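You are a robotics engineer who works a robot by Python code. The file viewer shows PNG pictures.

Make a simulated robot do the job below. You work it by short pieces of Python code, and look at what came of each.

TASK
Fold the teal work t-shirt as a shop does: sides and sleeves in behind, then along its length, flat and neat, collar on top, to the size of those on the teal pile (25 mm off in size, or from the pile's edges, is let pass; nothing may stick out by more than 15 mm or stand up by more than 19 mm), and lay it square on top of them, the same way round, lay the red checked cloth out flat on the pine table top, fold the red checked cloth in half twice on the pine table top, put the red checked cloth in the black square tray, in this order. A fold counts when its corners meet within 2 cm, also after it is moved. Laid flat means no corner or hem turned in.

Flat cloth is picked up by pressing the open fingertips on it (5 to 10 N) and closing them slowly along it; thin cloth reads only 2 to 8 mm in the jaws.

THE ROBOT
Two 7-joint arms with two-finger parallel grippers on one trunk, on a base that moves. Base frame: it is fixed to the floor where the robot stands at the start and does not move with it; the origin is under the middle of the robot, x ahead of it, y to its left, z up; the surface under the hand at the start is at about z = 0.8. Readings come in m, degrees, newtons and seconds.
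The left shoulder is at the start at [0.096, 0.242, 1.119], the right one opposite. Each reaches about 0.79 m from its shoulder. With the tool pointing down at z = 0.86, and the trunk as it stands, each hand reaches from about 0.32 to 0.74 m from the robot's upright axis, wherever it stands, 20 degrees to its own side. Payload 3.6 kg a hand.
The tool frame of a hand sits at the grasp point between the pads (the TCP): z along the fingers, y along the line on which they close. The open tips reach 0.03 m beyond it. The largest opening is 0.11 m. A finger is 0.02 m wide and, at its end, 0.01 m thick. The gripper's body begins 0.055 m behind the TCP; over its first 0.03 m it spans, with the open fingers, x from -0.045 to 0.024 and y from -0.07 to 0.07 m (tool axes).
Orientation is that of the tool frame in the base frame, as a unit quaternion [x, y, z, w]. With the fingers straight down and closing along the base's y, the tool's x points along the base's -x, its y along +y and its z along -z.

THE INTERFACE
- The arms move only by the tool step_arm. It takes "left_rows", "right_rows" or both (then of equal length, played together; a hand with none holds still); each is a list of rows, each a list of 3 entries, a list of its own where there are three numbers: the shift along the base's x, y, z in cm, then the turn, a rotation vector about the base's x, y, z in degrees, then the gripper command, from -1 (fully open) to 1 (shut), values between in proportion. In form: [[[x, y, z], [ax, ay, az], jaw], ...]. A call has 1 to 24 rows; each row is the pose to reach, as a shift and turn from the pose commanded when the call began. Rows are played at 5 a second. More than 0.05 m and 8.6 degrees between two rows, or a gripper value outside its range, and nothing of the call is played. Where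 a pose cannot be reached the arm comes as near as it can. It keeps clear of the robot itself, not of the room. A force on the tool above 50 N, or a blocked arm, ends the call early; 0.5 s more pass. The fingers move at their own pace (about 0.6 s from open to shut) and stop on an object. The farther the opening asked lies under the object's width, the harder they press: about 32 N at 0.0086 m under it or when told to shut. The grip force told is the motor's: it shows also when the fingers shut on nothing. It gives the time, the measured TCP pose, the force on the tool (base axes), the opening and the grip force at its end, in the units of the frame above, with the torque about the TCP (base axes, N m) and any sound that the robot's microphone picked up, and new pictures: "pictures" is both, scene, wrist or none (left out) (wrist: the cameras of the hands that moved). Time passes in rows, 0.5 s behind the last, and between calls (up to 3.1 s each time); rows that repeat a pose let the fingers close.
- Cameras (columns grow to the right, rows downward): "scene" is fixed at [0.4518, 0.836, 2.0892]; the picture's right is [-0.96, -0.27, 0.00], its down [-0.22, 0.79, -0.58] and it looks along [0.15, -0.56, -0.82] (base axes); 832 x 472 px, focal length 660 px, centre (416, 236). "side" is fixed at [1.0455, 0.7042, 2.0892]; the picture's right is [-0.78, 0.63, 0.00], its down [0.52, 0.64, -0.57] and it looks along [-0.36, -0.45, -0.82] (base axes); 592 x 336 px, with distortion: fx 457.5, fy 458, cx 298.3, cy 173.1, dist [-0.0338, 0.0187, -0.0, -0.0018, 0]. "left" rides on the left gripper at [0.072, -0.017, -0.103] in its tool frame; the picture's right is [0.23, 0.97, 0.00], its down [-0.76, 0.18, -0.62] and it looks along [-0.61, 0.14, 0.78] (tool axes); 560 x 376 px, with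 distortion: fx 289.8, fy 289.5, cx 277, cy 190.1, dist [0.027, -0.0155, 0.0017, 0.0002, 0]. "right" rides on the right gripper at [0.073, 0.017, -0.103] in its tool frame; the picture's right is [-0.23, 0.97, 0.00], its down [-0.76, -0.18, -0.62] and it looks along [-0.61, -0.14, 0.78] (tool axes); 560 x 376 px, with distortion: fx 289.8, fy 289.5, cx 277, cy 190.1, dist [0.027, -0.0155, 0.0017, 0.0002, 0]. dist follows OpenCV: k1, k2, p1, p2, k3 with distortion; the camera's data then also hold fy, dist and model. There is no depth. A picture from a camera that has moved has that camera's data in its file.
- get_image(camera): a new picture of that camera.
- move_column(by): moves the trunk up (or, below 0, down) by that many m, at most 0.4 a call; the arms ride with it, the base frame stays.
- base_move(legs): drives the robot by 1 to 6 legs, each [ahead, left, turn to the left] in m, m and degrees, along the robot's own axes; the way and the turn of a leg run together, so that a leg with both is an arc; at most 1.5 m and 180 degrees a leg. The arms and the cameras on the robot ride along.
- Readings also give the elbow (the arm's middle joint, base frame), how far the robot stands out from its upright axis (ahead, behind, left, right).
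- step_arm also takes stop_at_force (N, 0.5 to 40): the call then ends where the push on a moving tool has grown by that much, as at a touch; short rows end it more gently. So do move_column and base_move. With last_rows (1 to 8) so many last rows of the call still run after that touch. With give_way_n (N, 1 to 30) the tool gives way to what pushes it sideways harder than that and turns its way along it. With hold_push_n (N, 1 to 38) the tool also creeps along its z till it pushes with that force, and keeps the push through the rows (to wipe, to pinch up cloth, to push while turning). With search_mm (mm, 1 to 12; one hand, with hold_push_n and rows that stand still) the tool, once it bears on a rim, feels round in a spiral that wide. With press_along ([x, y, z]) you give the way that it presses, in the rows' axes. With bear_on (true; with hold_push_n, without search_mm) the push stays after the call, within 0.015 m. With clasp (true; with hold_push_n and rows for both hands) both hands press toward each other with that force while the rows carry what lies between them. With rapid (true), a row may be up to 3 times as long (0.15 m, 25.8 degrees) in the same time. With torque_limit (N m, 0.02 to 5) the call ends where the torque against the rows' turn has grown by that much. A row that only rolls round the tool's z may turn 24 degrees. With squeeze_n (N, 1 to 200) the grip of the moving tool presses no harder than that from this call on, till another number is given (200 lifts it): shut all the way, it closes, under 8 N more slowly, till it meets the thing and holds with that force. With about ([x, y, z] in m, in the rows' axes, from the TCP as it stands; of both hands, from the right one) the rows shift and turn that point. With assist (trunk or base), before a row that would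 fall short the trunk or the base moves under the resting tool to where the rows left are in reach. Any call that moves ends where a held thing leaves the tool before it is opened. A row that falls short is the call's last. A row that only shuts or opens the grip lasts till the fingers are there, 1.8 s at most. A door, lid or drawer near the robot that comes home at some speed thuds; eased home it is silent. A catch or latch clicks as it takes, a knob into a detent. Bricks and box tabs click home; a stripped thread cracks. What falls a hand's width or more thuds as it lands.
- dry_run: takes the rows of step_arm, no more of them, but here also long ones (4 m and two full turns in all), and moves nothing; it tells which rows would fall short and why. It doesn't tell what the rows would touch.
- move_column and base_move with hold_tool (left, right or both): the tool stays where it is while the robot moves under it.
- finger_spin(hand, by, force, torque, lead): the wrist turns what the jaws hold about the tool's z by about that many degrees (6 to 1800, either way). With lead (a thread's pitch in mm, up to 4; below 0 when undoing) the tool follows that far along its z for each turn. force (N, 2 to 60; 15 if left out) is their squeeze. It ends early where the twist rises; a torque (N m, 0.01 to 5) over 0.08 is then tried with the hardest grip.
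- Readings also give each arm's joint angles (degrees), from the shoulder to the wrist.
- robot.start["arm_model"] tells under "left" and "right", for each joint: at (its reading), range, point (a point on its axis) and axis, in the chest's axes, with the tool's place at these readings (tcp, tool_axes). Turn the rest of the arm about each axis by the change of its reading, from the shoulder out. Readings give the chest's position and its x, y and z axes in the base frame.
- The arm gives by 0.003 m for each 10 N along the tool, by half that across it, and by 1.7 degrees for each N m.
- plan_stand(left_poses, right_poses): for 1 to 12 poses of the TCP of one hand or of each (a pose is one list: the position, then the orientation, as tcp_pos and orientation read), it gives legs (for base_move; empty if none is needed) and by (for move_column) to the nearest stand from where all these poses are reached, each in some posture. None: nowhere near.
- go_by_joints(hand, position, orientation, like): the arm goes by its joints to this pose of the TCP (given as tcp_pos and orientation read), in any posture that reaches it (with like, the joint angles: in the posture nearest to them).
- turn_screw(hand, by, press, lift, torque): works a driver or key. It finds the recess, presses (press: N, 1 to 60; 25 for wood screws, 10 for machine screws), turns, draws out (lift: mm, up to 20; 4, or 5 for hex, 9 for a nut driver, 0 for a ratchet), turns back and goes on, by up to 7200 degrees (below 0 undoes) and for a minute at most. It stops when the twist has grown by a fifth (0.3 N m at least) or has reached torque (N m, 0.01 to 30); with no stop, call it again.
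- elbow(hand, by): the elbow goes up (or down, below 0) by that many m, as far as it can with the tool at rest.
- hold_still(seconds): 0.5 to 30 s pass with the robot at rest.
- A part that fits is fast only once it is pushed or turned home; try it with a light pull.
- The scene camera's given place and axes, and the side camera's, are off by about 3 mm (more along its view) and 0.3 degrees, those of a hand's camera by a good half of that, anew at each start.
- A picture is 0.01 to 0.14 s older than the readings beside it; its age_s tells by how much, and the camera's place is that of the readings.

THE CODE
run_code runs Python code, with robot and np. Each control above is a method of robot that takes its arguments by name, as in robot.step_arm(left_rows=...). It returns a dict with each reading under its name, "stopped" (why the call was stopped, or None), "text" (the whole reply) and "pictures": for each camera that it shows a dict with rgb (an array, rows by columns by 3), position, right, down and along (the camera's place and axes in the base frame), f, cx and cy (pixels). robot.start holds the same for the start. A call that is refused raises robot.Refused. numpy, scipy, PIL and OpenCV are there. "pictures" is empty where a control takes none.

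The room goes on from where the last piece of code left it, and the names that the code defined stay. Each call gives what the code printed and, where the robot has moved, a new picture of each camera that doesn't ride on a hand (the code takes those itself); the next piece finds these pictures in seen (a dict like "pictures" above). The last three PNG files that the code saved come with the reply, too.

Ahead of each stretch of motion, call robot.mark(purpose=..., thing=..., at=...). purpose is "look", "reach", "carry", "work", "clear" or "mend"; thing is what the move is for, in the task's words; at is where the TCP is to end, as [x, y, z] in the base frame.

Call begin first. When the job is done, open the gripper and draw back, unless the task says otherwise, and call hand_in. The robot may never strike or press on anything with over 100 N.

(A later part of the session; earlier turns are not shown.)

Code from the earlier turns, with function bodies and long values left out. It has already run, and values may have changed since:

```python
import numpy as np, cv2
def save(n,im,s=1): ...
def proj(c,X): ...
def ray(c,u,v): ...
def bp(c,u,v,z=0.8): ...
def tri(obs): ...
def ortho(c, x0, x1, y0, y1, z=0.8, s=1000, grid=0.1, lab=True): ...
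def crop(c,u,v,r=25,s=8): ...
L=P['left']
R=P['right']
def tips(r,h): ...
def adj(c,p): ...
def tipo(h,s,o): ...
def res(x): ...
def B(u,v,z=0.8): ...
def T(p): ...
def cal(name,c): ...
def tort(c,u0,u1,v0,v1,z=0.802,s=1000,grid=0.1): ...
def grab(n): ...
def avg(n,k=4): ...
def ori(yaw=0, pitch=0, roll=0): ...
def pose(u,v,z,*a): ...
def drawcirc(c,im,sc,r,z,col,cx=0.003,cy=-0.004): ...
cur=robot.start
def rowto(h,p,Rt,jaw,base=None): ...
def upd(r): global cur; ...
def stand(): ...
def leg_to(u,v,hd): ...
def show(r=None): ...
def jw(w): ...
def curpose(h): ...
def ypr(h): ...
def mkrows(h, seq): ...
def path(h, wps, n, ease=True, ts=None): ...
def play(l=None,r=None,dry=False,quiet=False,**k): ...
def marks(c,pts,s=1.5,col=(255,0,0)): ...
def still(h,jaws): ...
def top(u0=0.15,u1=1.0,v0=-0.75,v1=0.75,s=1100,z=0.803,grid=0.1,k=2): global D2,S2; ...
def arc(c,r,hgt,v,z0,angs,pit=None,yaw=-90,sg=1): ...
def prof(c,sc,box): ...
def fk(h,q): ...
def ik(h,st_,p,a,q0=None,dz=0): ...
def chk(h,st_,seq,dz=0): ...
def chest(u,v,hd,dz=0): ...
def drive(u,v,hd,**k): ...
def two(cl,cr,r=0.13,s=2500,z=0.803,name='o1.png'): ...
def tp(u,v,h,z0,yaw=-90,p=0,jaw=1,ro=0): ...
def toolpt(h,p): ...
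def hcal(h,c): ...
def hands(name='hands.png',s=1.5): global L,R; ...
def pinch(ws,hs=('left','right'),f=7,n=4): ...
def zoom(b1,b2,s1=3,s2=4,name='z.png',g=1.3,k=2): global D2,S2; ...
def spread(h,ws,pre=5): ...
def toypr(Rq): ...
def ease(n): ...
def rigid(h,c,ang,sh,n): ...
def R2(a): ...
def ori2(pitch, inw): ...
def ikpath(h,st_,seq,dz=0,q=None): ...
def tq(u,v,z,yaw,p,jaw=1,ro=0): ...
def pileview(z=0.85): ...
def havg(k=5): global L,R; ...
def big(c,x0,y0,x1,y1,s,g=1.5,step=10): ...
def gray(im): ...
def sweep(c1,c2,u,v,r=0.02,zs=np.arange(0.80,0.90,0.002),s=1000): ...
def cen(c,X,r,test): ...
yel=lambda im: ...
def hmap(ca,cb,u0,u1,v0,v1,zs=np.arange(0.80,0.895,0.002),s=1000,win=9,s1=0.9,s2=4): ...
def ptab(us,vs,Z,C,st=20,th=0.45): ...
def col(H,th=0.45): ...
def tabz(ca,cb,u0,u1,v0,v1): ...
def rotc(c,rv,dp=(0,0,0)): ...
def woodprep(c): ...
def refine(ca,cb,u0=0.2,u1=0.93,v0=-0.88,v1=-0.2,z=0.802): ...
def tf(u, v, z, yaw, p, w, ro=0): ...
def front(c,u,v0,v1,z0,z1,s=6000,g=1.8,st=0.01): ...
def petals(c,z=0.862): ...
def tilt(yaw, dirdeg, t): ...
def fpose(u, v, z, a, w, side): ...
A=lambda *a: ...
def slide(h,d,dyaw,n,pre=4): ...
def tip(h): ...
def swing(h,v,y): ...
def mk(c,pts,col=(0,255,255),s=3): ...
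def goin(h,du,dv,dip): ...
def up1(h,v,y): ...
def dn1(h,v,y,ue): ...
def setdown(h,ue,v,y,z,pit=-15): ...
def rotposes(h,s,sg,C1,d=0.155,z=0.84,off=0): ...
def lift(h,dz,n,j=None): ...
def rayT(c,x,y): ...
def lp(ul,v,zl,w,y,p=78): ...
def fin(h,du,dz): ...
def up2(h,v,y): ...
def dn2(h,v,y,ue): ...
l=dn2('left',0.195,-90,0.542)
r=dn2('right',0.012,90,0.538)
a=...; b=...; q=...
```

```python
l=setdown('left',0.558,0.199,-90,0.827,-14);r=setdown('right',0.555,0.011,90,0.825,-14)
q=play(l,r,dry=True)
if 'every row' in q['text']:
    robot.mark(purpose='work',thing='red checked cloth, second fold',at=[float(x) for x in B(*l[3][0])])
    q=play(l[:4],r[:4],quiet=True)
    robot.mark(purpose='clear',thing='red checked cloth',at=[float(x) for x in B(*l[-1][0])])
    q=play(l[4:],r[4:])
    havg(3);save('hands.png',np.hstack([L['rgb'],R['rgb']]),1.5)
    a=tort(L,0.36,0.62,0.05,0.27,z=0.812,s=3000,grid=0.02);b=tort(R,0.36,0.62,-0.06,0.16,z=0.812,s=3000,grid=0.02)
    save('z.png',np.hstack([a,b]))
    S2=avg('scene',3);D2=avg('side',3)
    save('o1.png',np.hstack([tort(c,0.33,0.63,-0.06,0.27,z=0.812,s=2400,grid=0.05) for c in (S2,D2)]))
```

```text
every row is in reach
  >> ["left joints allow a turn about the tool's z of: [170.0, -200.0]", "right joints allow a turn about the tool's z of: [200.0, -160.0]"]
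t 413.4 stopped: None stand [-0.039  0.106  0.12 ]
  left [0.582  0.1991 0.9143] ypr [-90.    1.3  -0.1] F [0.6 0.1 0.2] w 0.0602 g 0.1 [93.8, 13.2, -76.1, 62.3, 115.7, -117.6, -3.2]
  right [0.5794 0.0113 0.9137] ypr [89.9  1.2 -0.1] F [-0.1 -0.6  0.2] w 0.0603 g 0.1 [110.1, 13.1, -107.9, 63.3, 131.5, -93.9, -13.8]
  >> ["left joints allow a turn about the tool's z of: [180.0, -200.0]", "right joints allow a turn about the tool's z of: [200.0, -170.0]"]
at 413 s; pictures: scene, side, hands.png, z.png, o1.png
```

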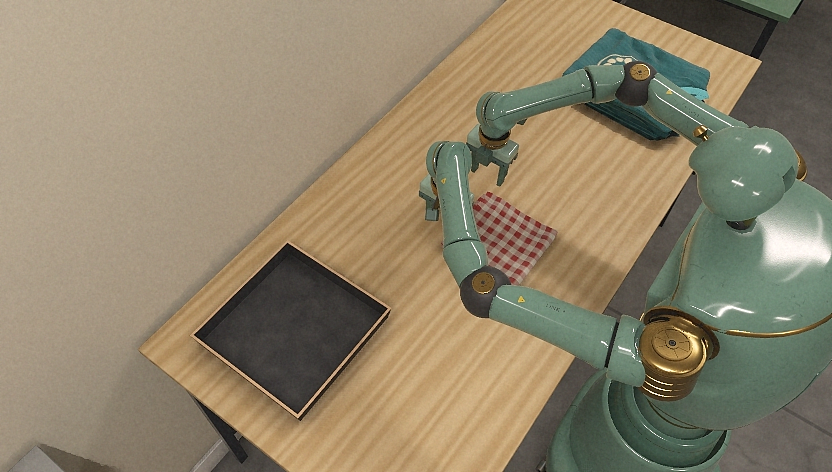

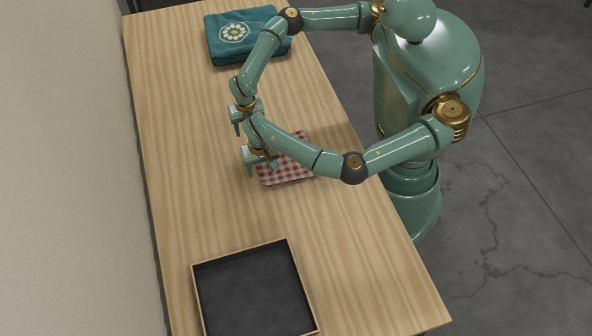

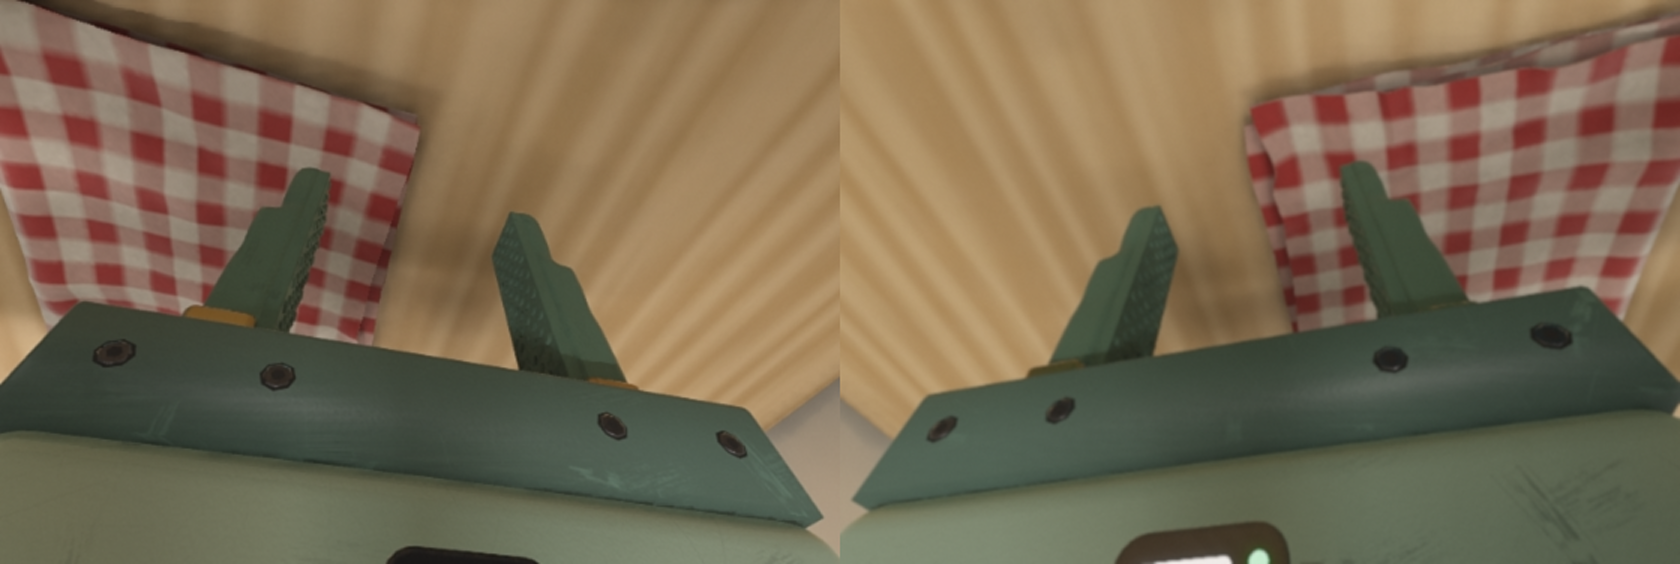

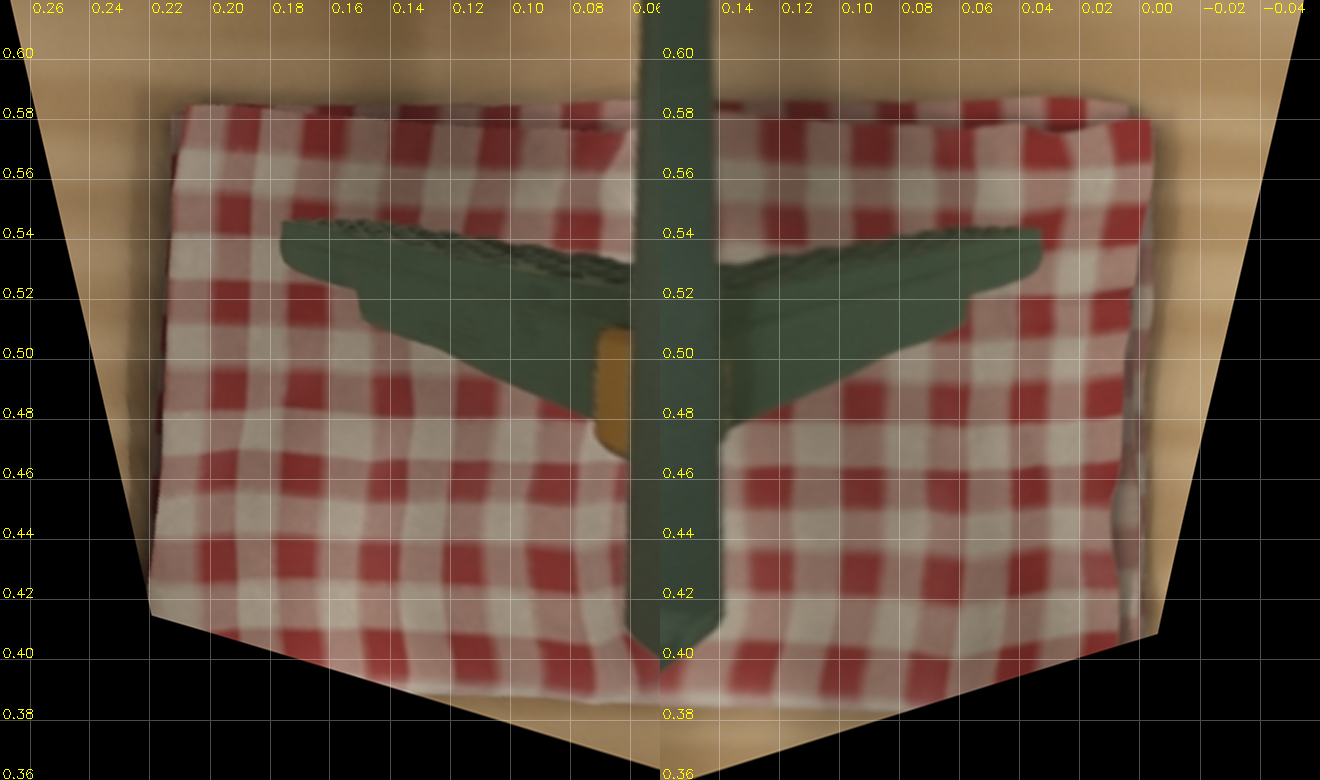

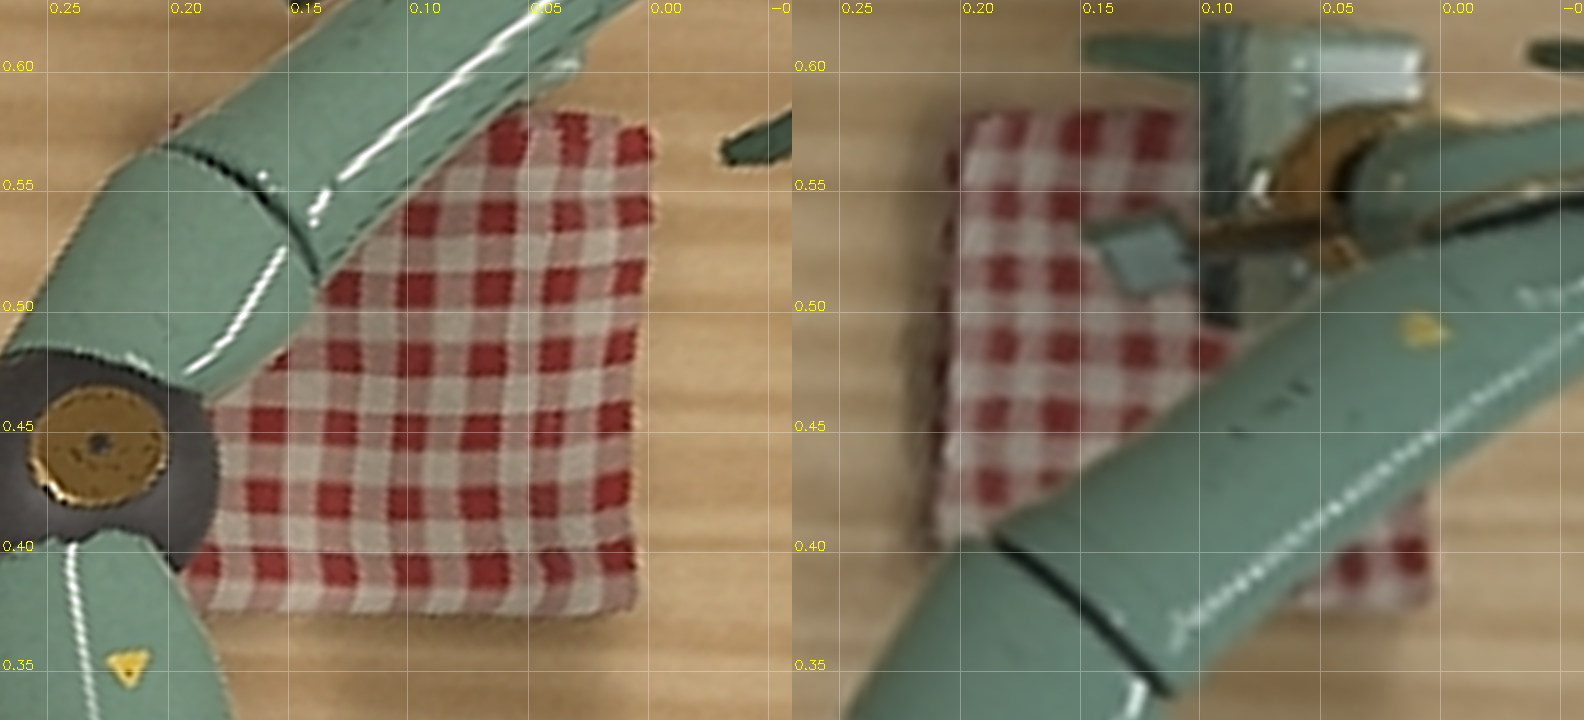

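```python
def pivot(c0,c1,ang):
    a=np.radians(ang);Rm=np.array([[np.cos(a),-np.sin(a)],[np.sin(a),np.cos(a)]])
    return np.linalg.solve(np.eye(2)-Rm,c1-Rm@c0)
H0=A(0.482,0.101);H1=A(0.263,0.175);ANG=-86.5
P=pivot(H0,H1,ANG);print(P)
def door(s,z=0.838):
    a=np.radians(ANG*s);Rm=np.array([[np.cos(a),-np.sin(a)],[np.sin(a),np.cos(a)]])
    return (A(*(P+Rm@(H0-P)),z),A(-92+ANG*s,0,0),-1)
l=[door(s) for s in np.linspace(0,1,13)]
r=[(A(0.57,-0.06,0.92),A(90,8,0),jw(0.05))]*13
print([x[0].round(3) for x in l[::3]])
q=play(l,r,dry=True)
chk('left',(-0.039,0.106,0.12),[(p.round(3),a) for p,a,j in l[::3]])
# height of the top corner
pb=proj(R,B(0.580,-0.004,0.812));ps=proj(S2,B(0.577,-0.002,0.812))
X,e=tri([(R,*pb),(S2,*ps)]);print(T(X),e)
save('z.png',np.hstack([big(R,250,40,370,120,7,1.3),big(S2,470,180,510,220,14,1.3)]))
```

```text
[0.41183216 0.25440193]
[array([0.482, 0.101, 0.838]), array([0.421, 0.086, 0.838]), array([0.358, 0.095, 0.838]), array([0.303, 0.126, 0.838]), array([0.263, 0.175, 0.838])]
every row is in reach
   left [0.482 0.101 0.838] [-92.   0.   0.] [  85.    8.  -83.   78.  109. -111.   13.] 0.0 0.0
   left [0.421 0.086 0.838] [-113.625    0.       0.   ] [  84.    9.  -85.   92.  109. -114.    5.] 0.0 0.0
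   left [0.358 0.095 0.838] [-135.25    0.      0.  ] [  82.   12.  -86.  107.  110. -117.   -3.] 0.0 0.0
   left [0.303 0.126 0.838] [-156.875    0.       0.   ] [  80.   17.  -88.  121.  110. -120.  -14.] 0.0 0.0
   left [0.263 0.175 0.838] [-178.5    0.     0. ] [  77.   26.  -88.  135.  110. -123.  -29.] 0.0 0.0
[ 0.57910343 -0.00366524  0.80955797] [array([ 1.5, -0.9]), array([-0.4, -0.2])]
at 413 s; pictures: scene, side, z.png
```

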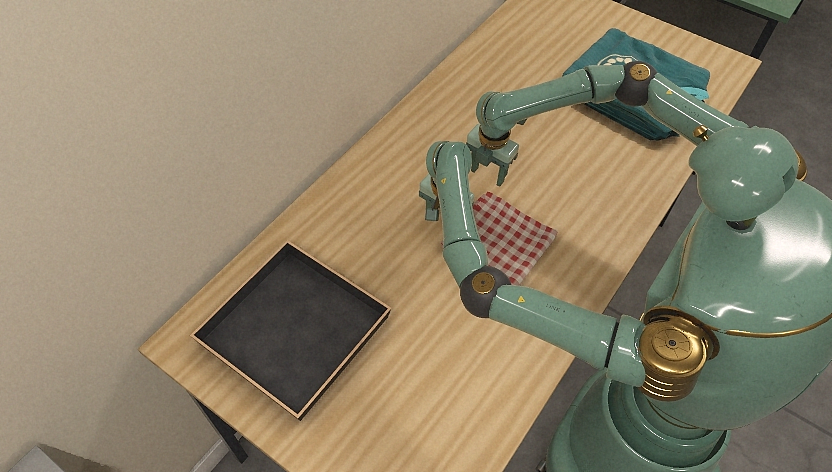

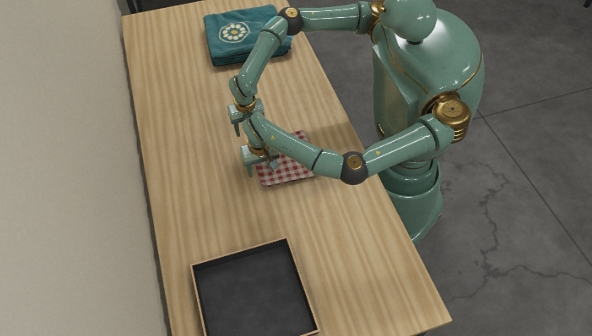

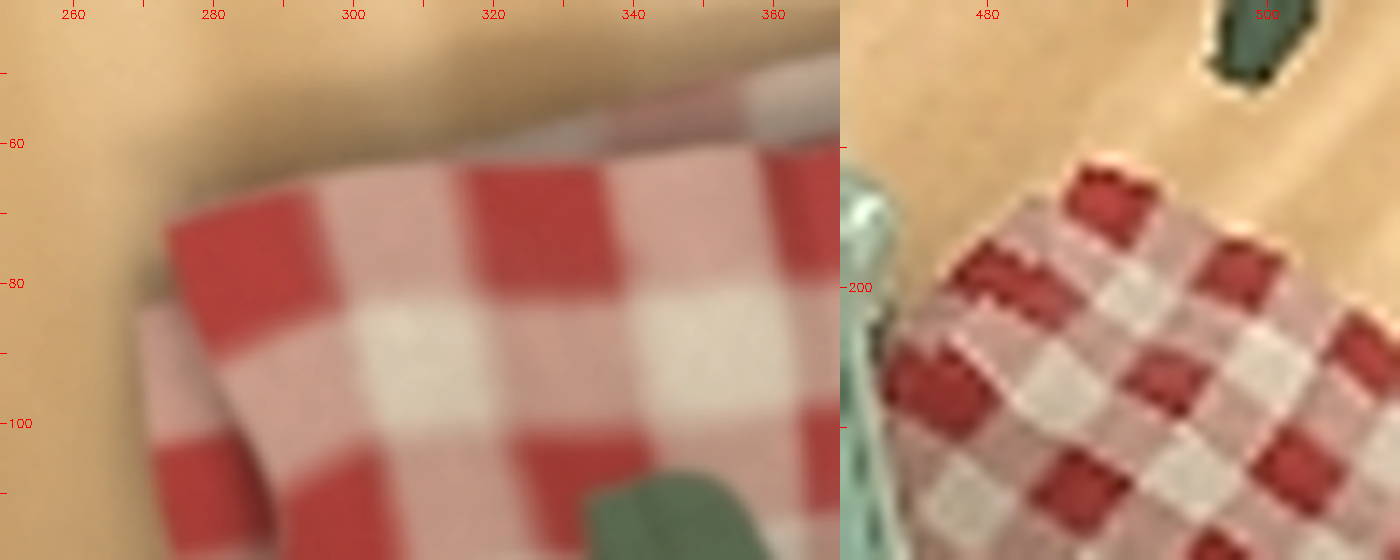

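```python
l=path('left',[(0.51,0.125,0.895,-92,0,0,-1),(0.483,0.102,0.86,-92,0,0,-1),(*H0,0.844,-92,0,0,-1)],9)
r=path('right',[(0.575,-0.045,0.918,90,5,0,jw(0.05)),(0.57,-0.06,0.92,90,8,0,jw(0.05))],9,ts=[0.5,1])
q=play(l,r,dry=True)
if 'every row' in q['text']:
    robot.mark(purpose='reach',thing='red checked cloth, folded',at=[float(x) for x in B(*l[-1][0])])
    q=play(l,r)
    havg(3);save('hands.png',np.hstack([L['rgb'],R['rgb']]),1.5)
    S2=avg('scene',3);D2=avg('side',3)
    save('o1.png',np.hstack([tort(c,0.33,0.63,-0.06,0.27,z=0.812,s=2400,grid=0.05) for c in (S2,D2)]))
    save('z.png',np.hstack([tort(c,0.36,0.62,-0.03,0.24,z=0.812,s=3000,grid=0.02) for c in (L,R)]))
```

```text
every row is in reach
t 415.6 stopped: None stand [-0.039  0.106  0.12 ]
  left [0.4816 0.1004 0.8444] ypr [-91.8  -0.2  -0.1] F [ 0.1  0.3 -0.1] w 0.11 g 0.0 [86.7, 8.0, -83.5, 79.0, 110.4, -111.1, 14.1]
  right [ 0.5709 -0.0601  0.9194] ypr [90.   7.7  0.1] F [-0.1 -0.5  0.3] w 0.0494 g 0.0 [112.3, 28.1, -107.8, 80.4, 120.6, -87.8, -12.9]
  >> ["left joints allow a turn about the tool's z of: [190.0, -190.0]", "right joints allow a turn about the tool's z of: [200.0, -170.0]"]
at 416 s; pictures: scene, side, hands.png, o1.png, z.png
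```

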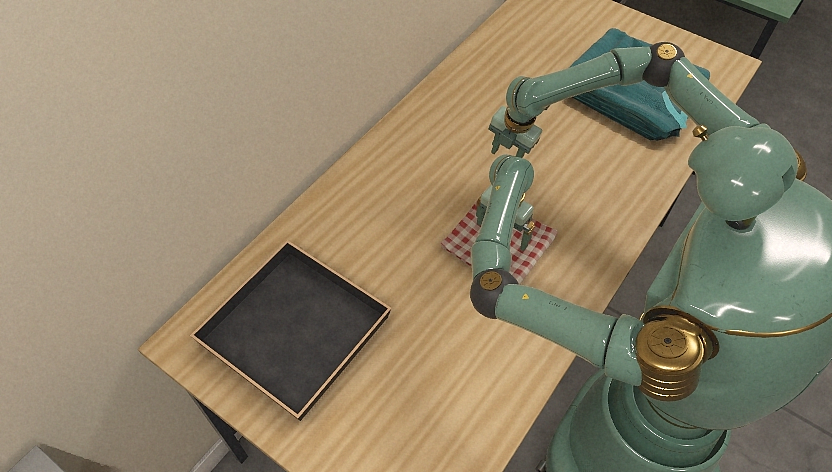

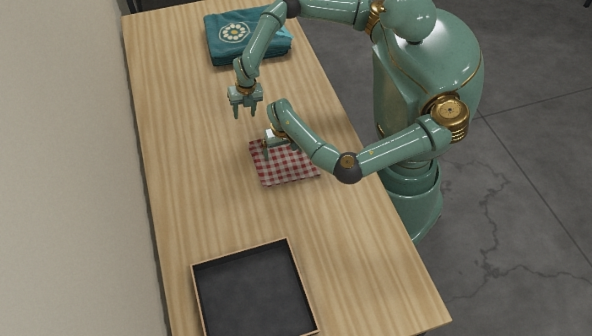

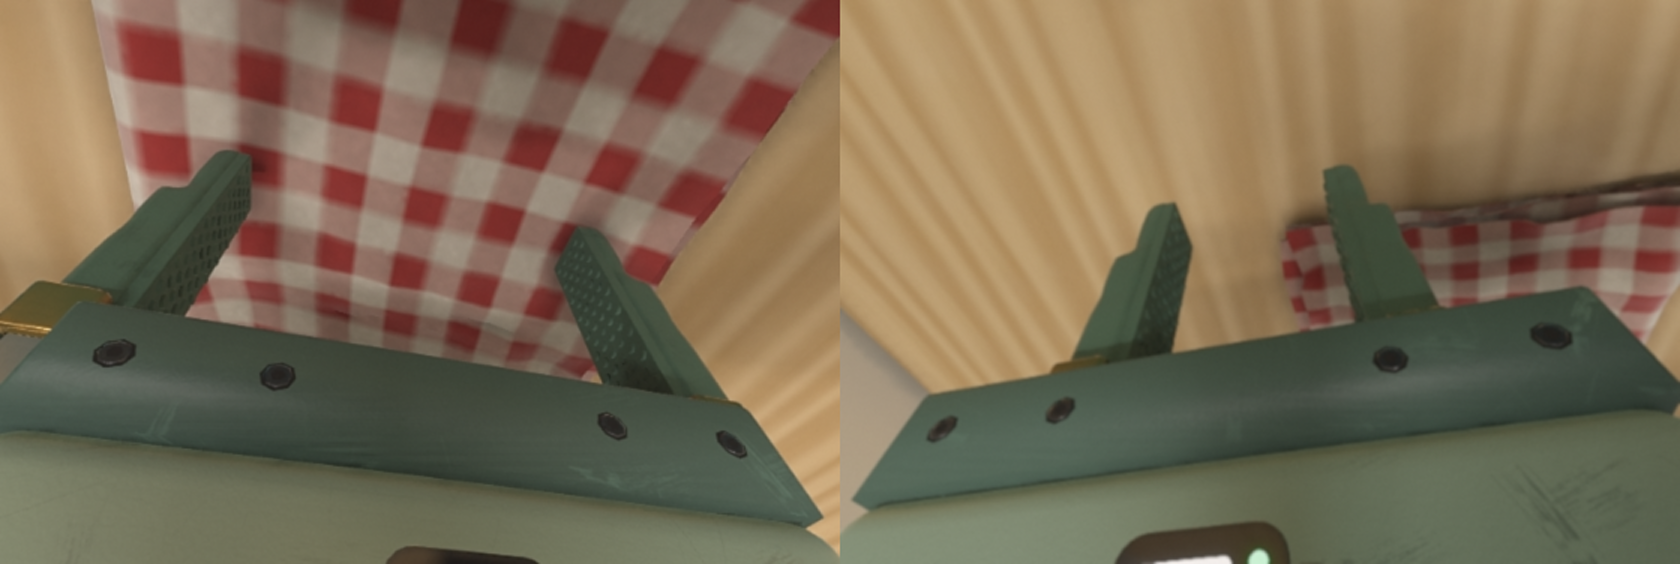

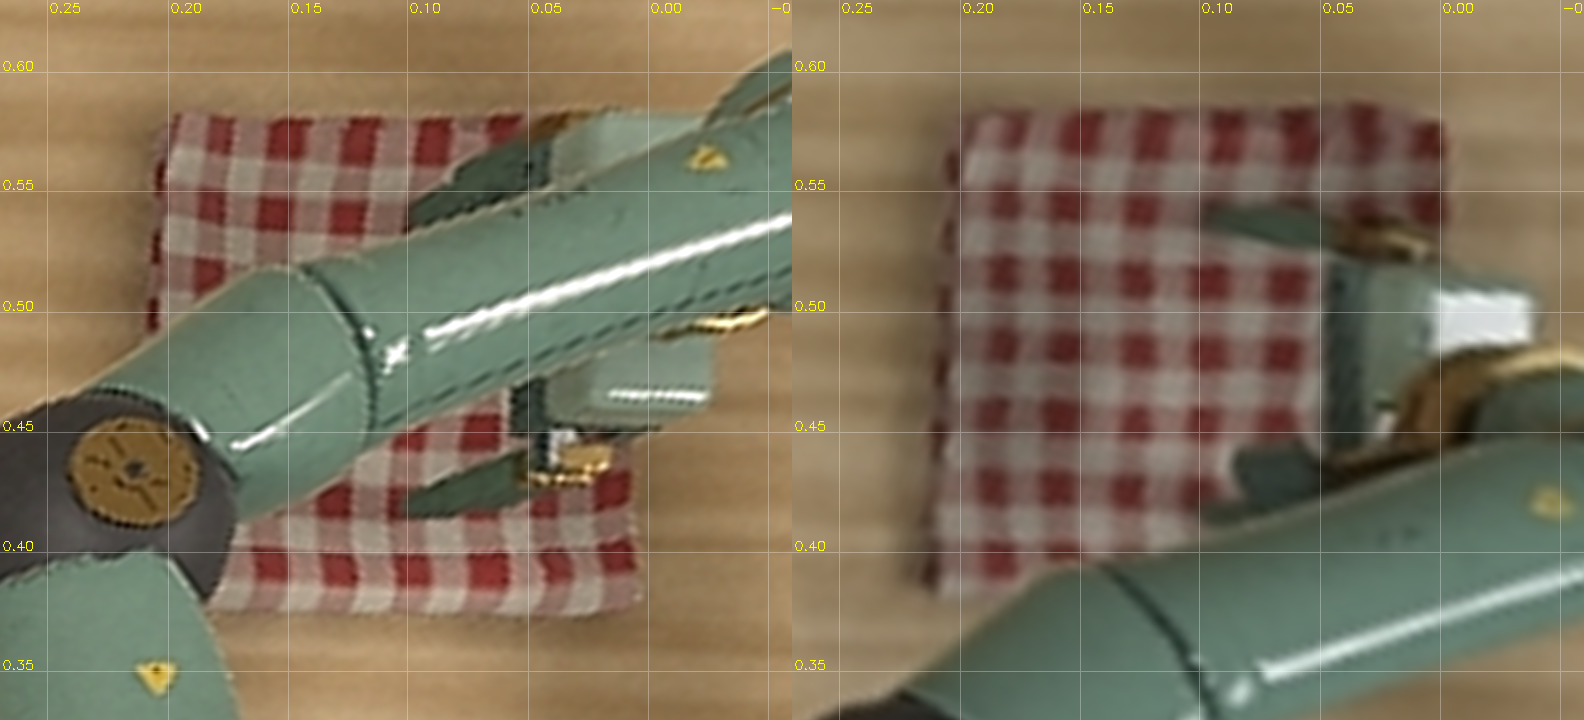

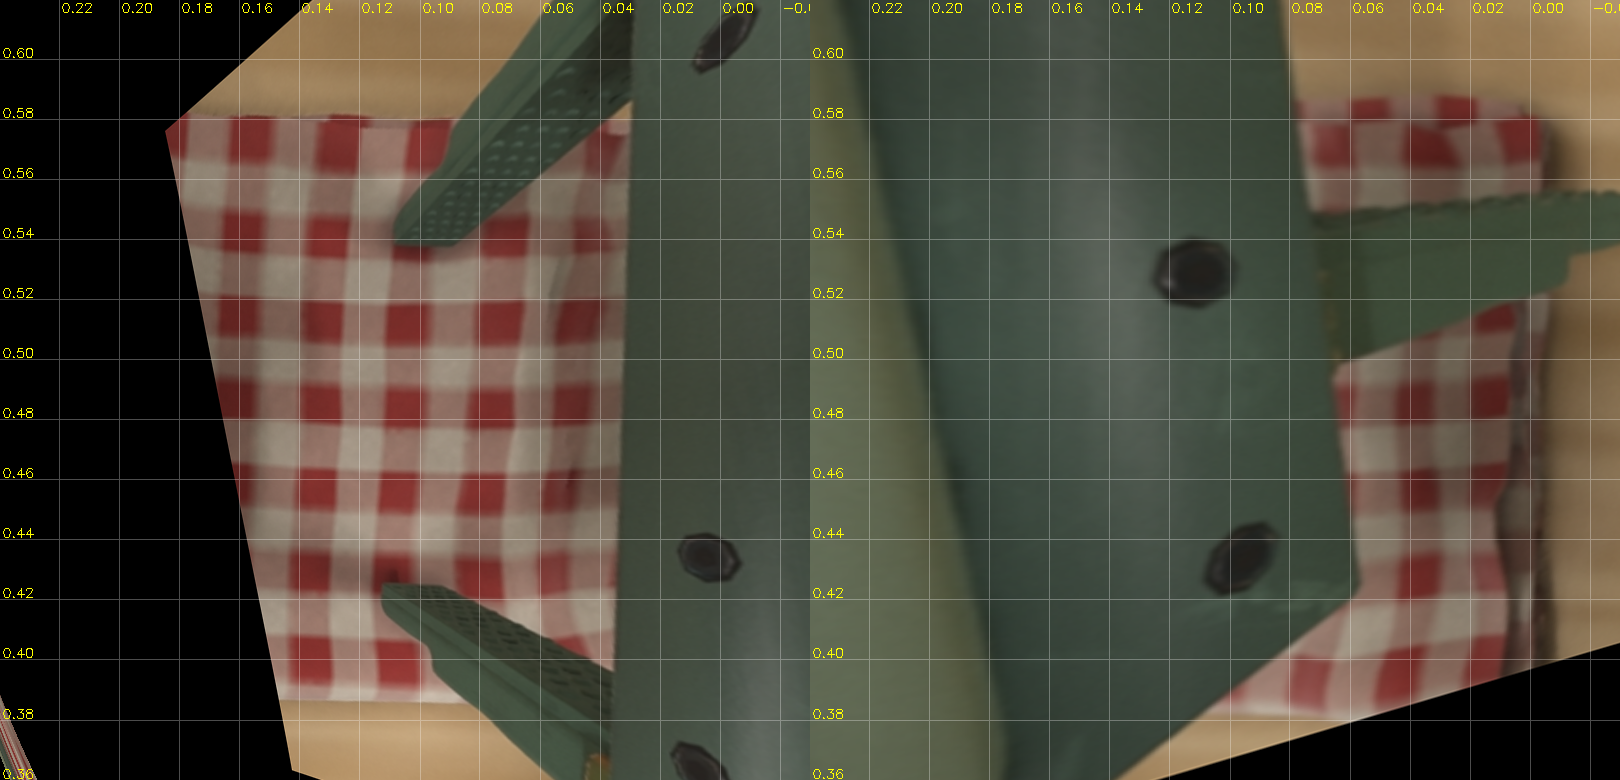

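```python
H0=curpose('left')[0][:2];P=pivot(H0,H1,ANG)
robot.mark(purpose='work',thing='red checked cloth, slide it to the edge to pick it up',at=[float(x) for x in B(*H1,0.836)])
l=still('left',[-1]*8)+rigid('left',P,ANG*0.42,(0,0,0),9)
q=play(l,None,hold_push_n=3.5,press_along=[0,0,-1])
havg(3);save('hands.png',np.hstack([L['rgb'],R['rgb']]),1.5)
S2=avg('scene',3);D2=avg('side',3)
save('o1.png',np.hstack([tort(c,0.17,0.57,-0.09,0.27,z=0.812,s=2200,grid=0.05) for c in (S2,D2)]))
```

```text
t 419.5 stopped: None stand [-0.039  0.106  0.12 ]
  left [0.3773 0.089  0.8322] ypr [-1.286e+02 -1.000e-01  1.000e-01] F [ 1.1 -0.2  2.9] w 0.11 g 0.0 [83.1, 10.8, -86.9, 101.7, 109.1, -114.1, -1.0]
  right [ 0.5706 -0.0601  0.9193] ypr [90.   7.7  0.1] F [-0.  -0.2  0.3] w 0.0494 g 0.0 [112.3, 28.1, -107.8, 80.4, 120.7, -87.9, -12.9]
  >> ["left joints allow a turn about the tool's z of: [190.0, -180.0]"]
at 420 s; pictures: scene, side, hands.png, o1.png
```

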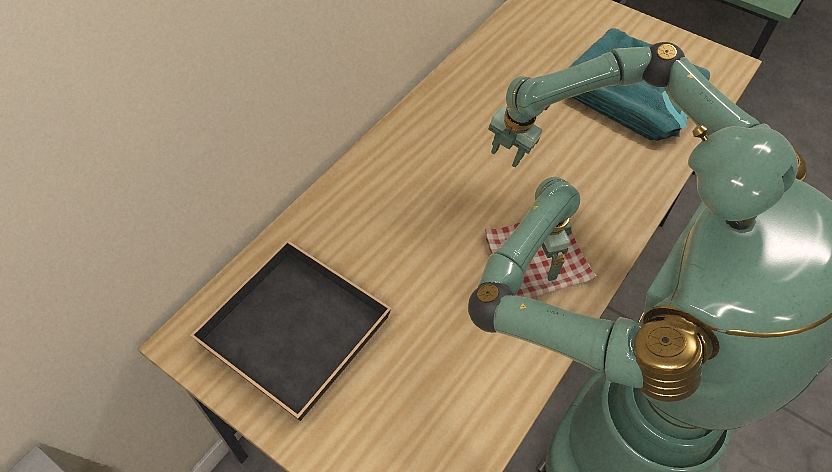

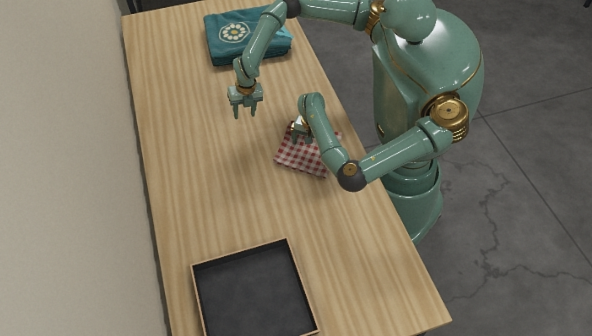

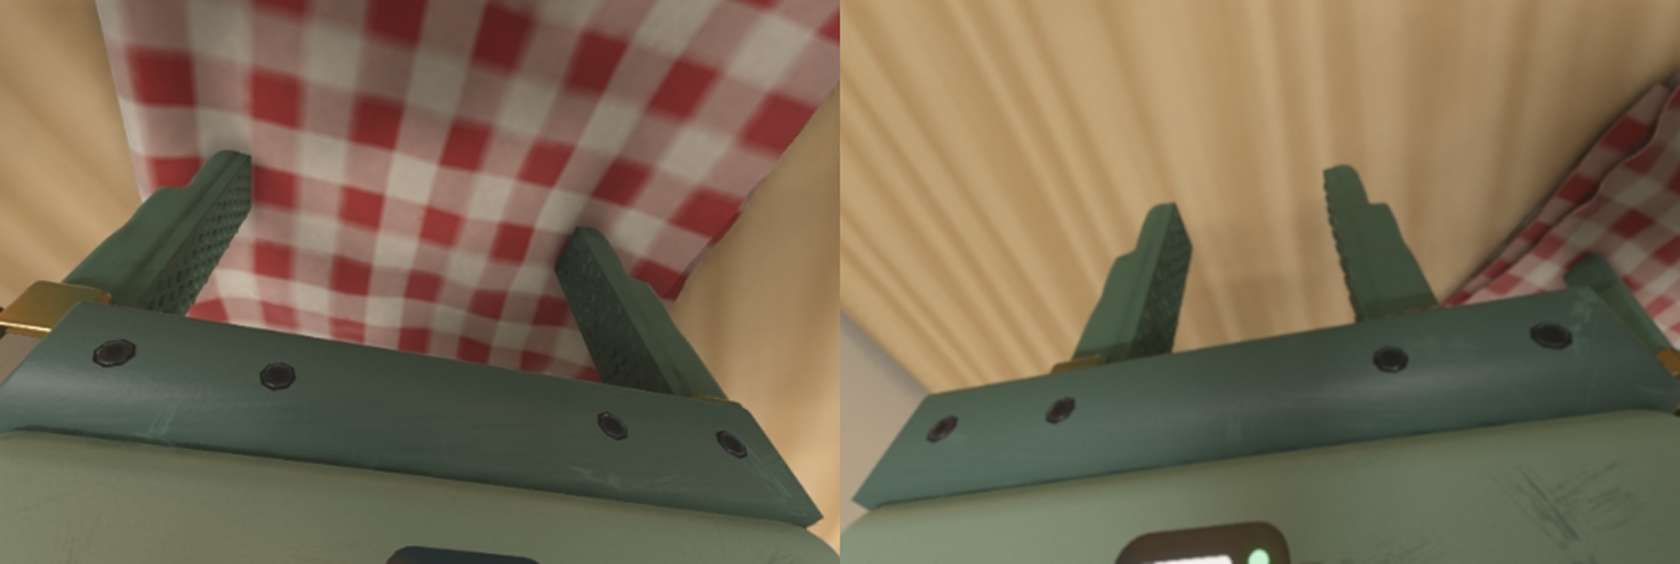

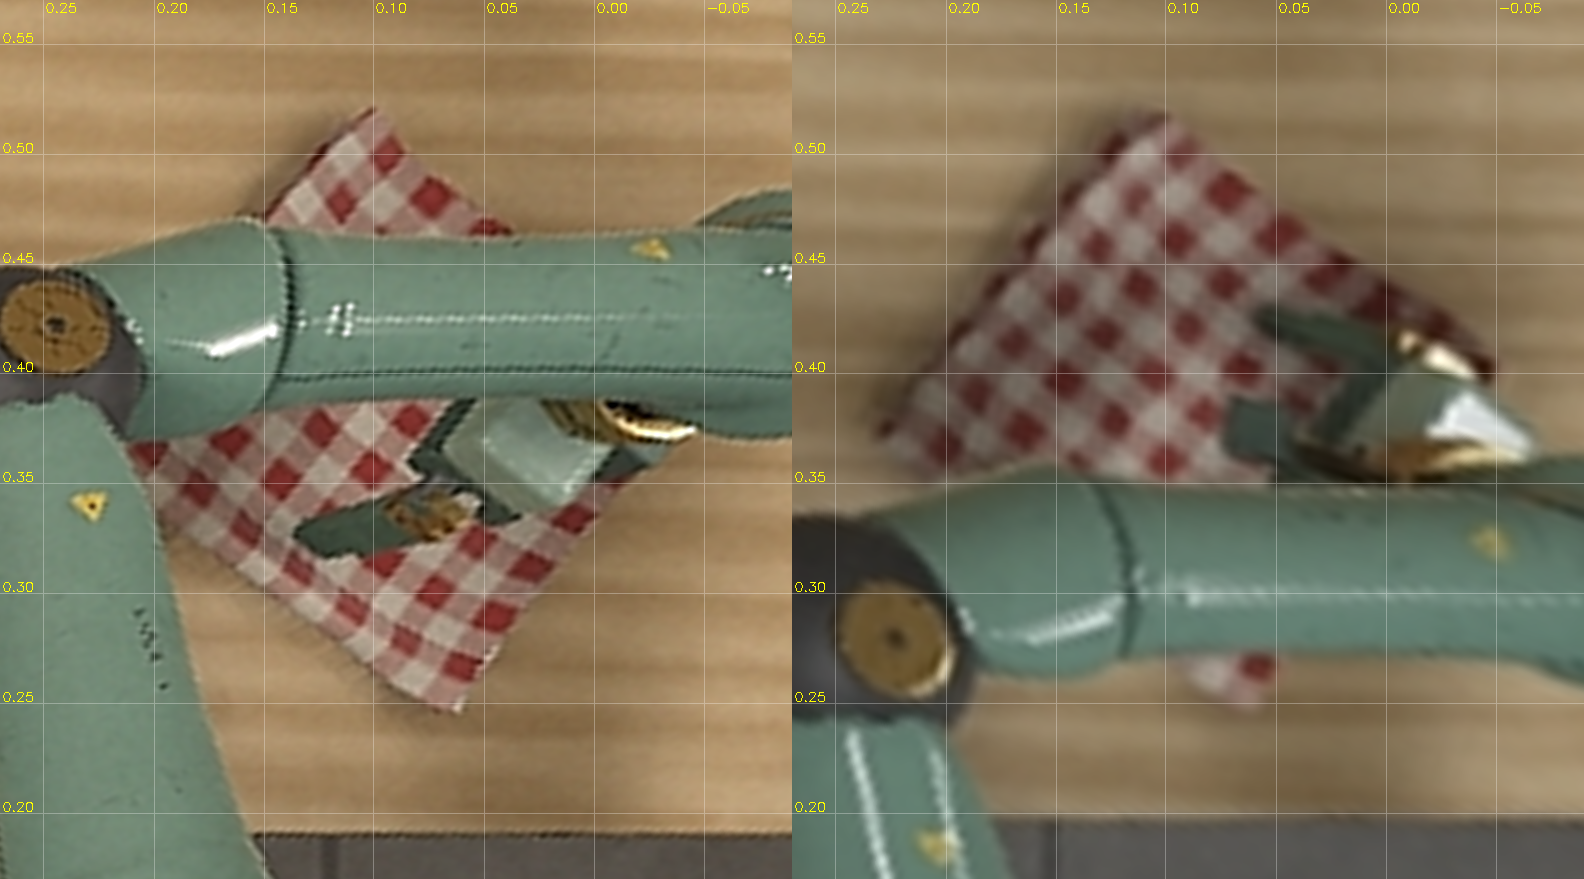

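```python
Hc=curpose('left')[0][:2];P=pivot(Hc,A(0.263,0.175),-51)
l=rigid('left',P,-51,(0,0,0),12)
q=play(l,None,hold_push_n=3.5,press_along=[0,0,-1])
havg(3);save('hands.png',np.hstack([L['rgb'],R['rgb']]),1.5)
S2=avg('scene',3);D2=avg('side',3)
save('o1.png',np.hstack([tort(c,0.12,0.42,0.02,0.34,z=0.810,s=2500,grid=0.02) for c in (S2,D2)]))
save('z.png',tort(L,0.12,0.42,0.02,0.34,z=0.810,s=2500,grid=0.02))
```

```text
t 422.5 stopped: None stand [-0.039  0.106  0.12 ]
  left [0.263  0.1742 0.8322] ypr [-179.1    0.3    0.4] F [ 0.9 -1.3  4.7] w 0.1099 g 0.1 [79.2, 25.5, -91.3, 134.4, 107.6, -119.6, -30.6]
  right [ 0.5706 -0.0603  0.9194] ypr [90.   7.7  0.1] F [-0.2 -0.3  0.2] w 0.0494 g 0.0 [112.3, 28.1, -107.8, 80.4, 120.7, -87.9, -12.9]
  >> ["left joints allow a turn about the tool's z of: [160.0, -160.0]"]
at 422 s; pictures: scene, side, hands.png, o1.png, z.png
```

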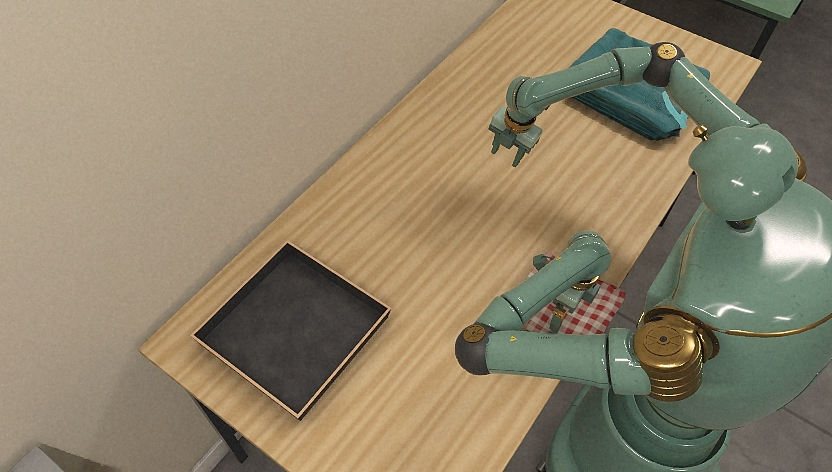

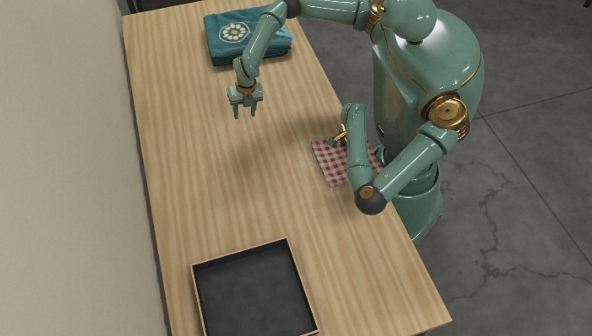

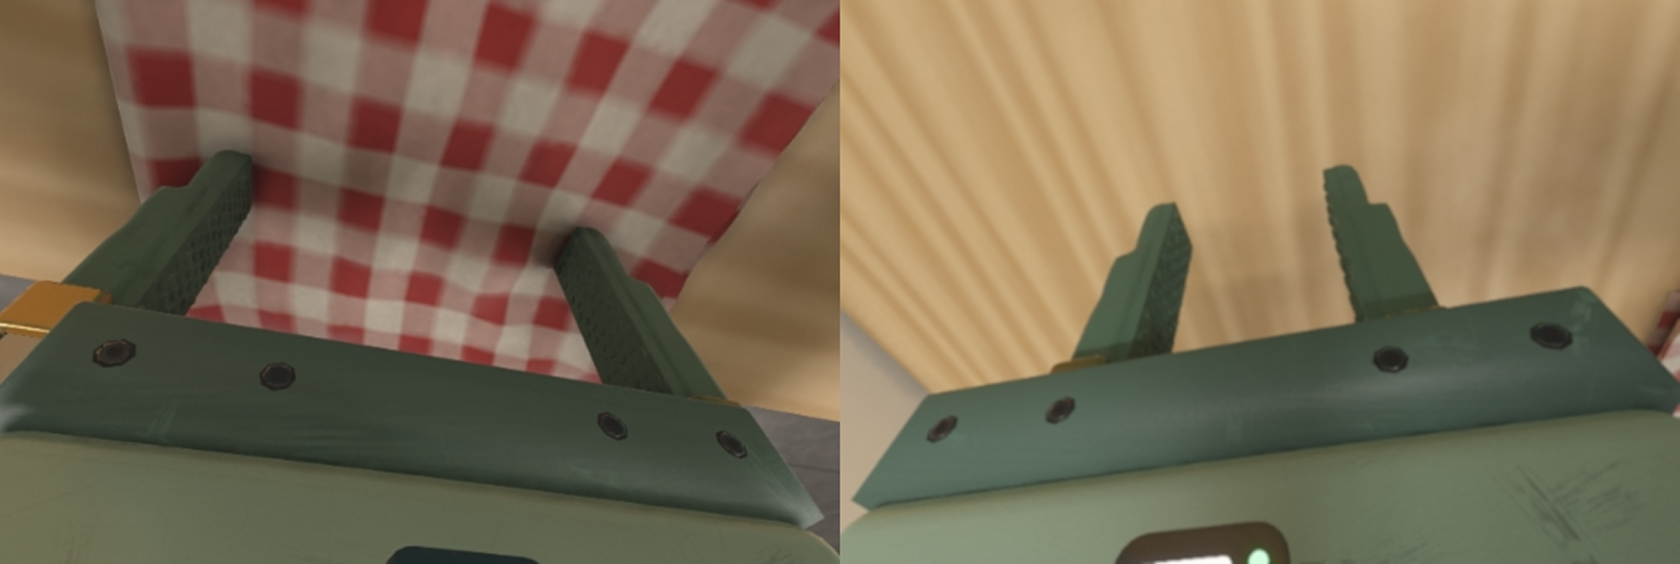

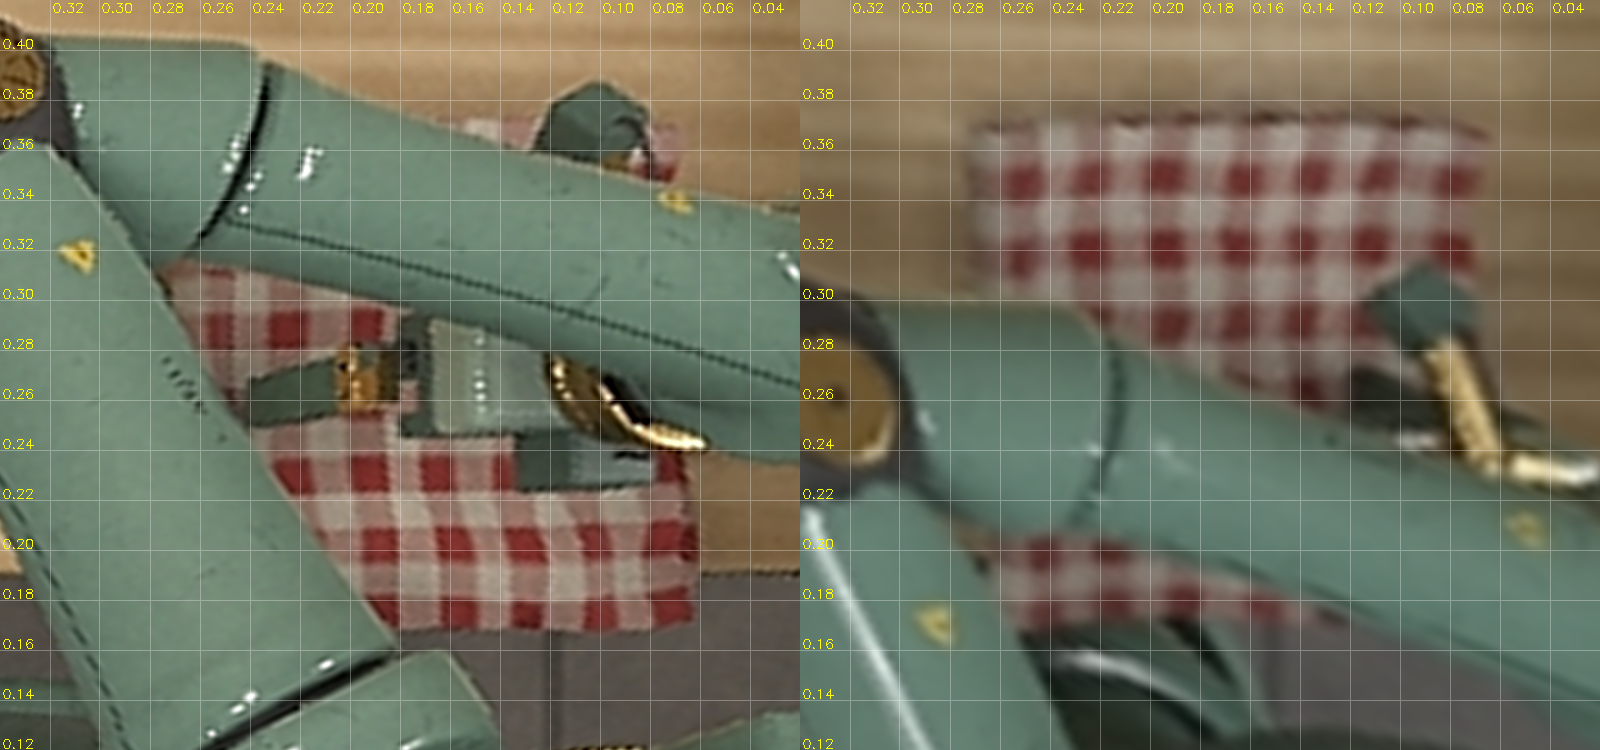

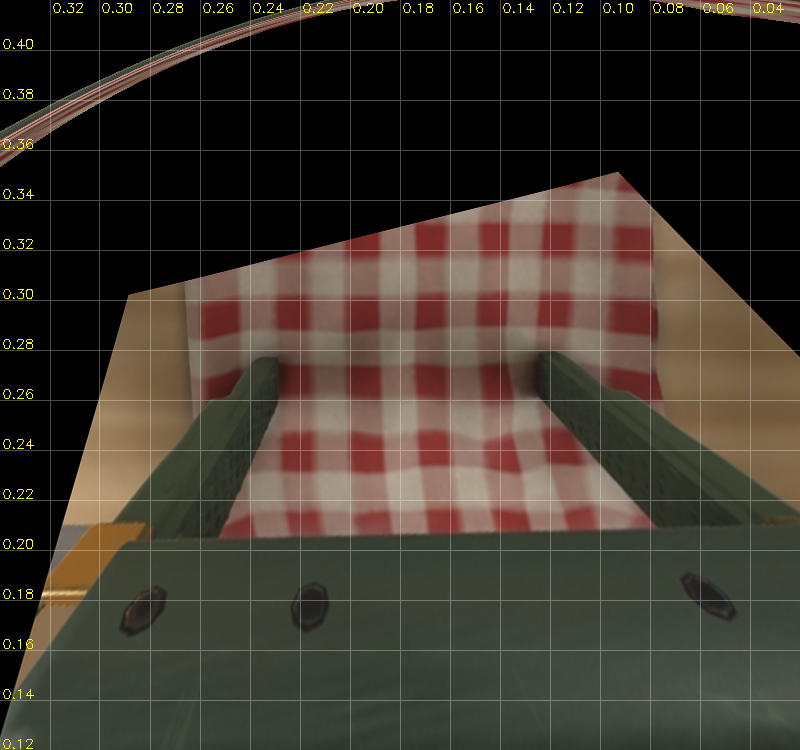

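```python
robot.mark(purpose='clear',thing='red checked cloth',at=[float(x) for x in B(-0.04,0.236,0.89)])
q=play(lift('left',0.06,4,jw(0.07)),None,quiet=True)
q=drive(-0.345,0.168,0)
havg(3);save('hands.png',np.hstack([L['rgb'],R['rgb']]),1.5)
S2=avg('scene',4);D2=avg('side',4)
save('o1.png',np.hstack([tort(c,0.12,0.42,0.02,0.34,z=0.810,s=2500,grid=0.02) for c in (S2,D2)]))
save('z.png',tort(R,0.12,0.42,0.02,0.34,z=0.810,s=2500,grid=0.02))
```

```text
>> ["left joints allow a turn about the tool's z of: [150.0, -150.0]"]
t 426.3 stopped: None stand [-0.349  0.173 -0.28 ]
  left [-0.0412  0.2361  0.8911] ypr [-179.6    0.     0.4] F [0.2 0.2 0. ] w 0.0701 g 0.1 [90.5, 24.7, -88.3, 137.4, 120.3, -118.3, -27.3]
  right [ 0.2648 -0.0011  0.92  ] ypr [89.6  7.7  0.1] F [-0.3 -0.3  0.5] w 0.0494 g 0.0 [112.3, 28.1, -107.7, 80.4, 120.7, -87.9, -12.9]
at 426 s; pictures: scene, side, hands.png, o1.png, z.png
```

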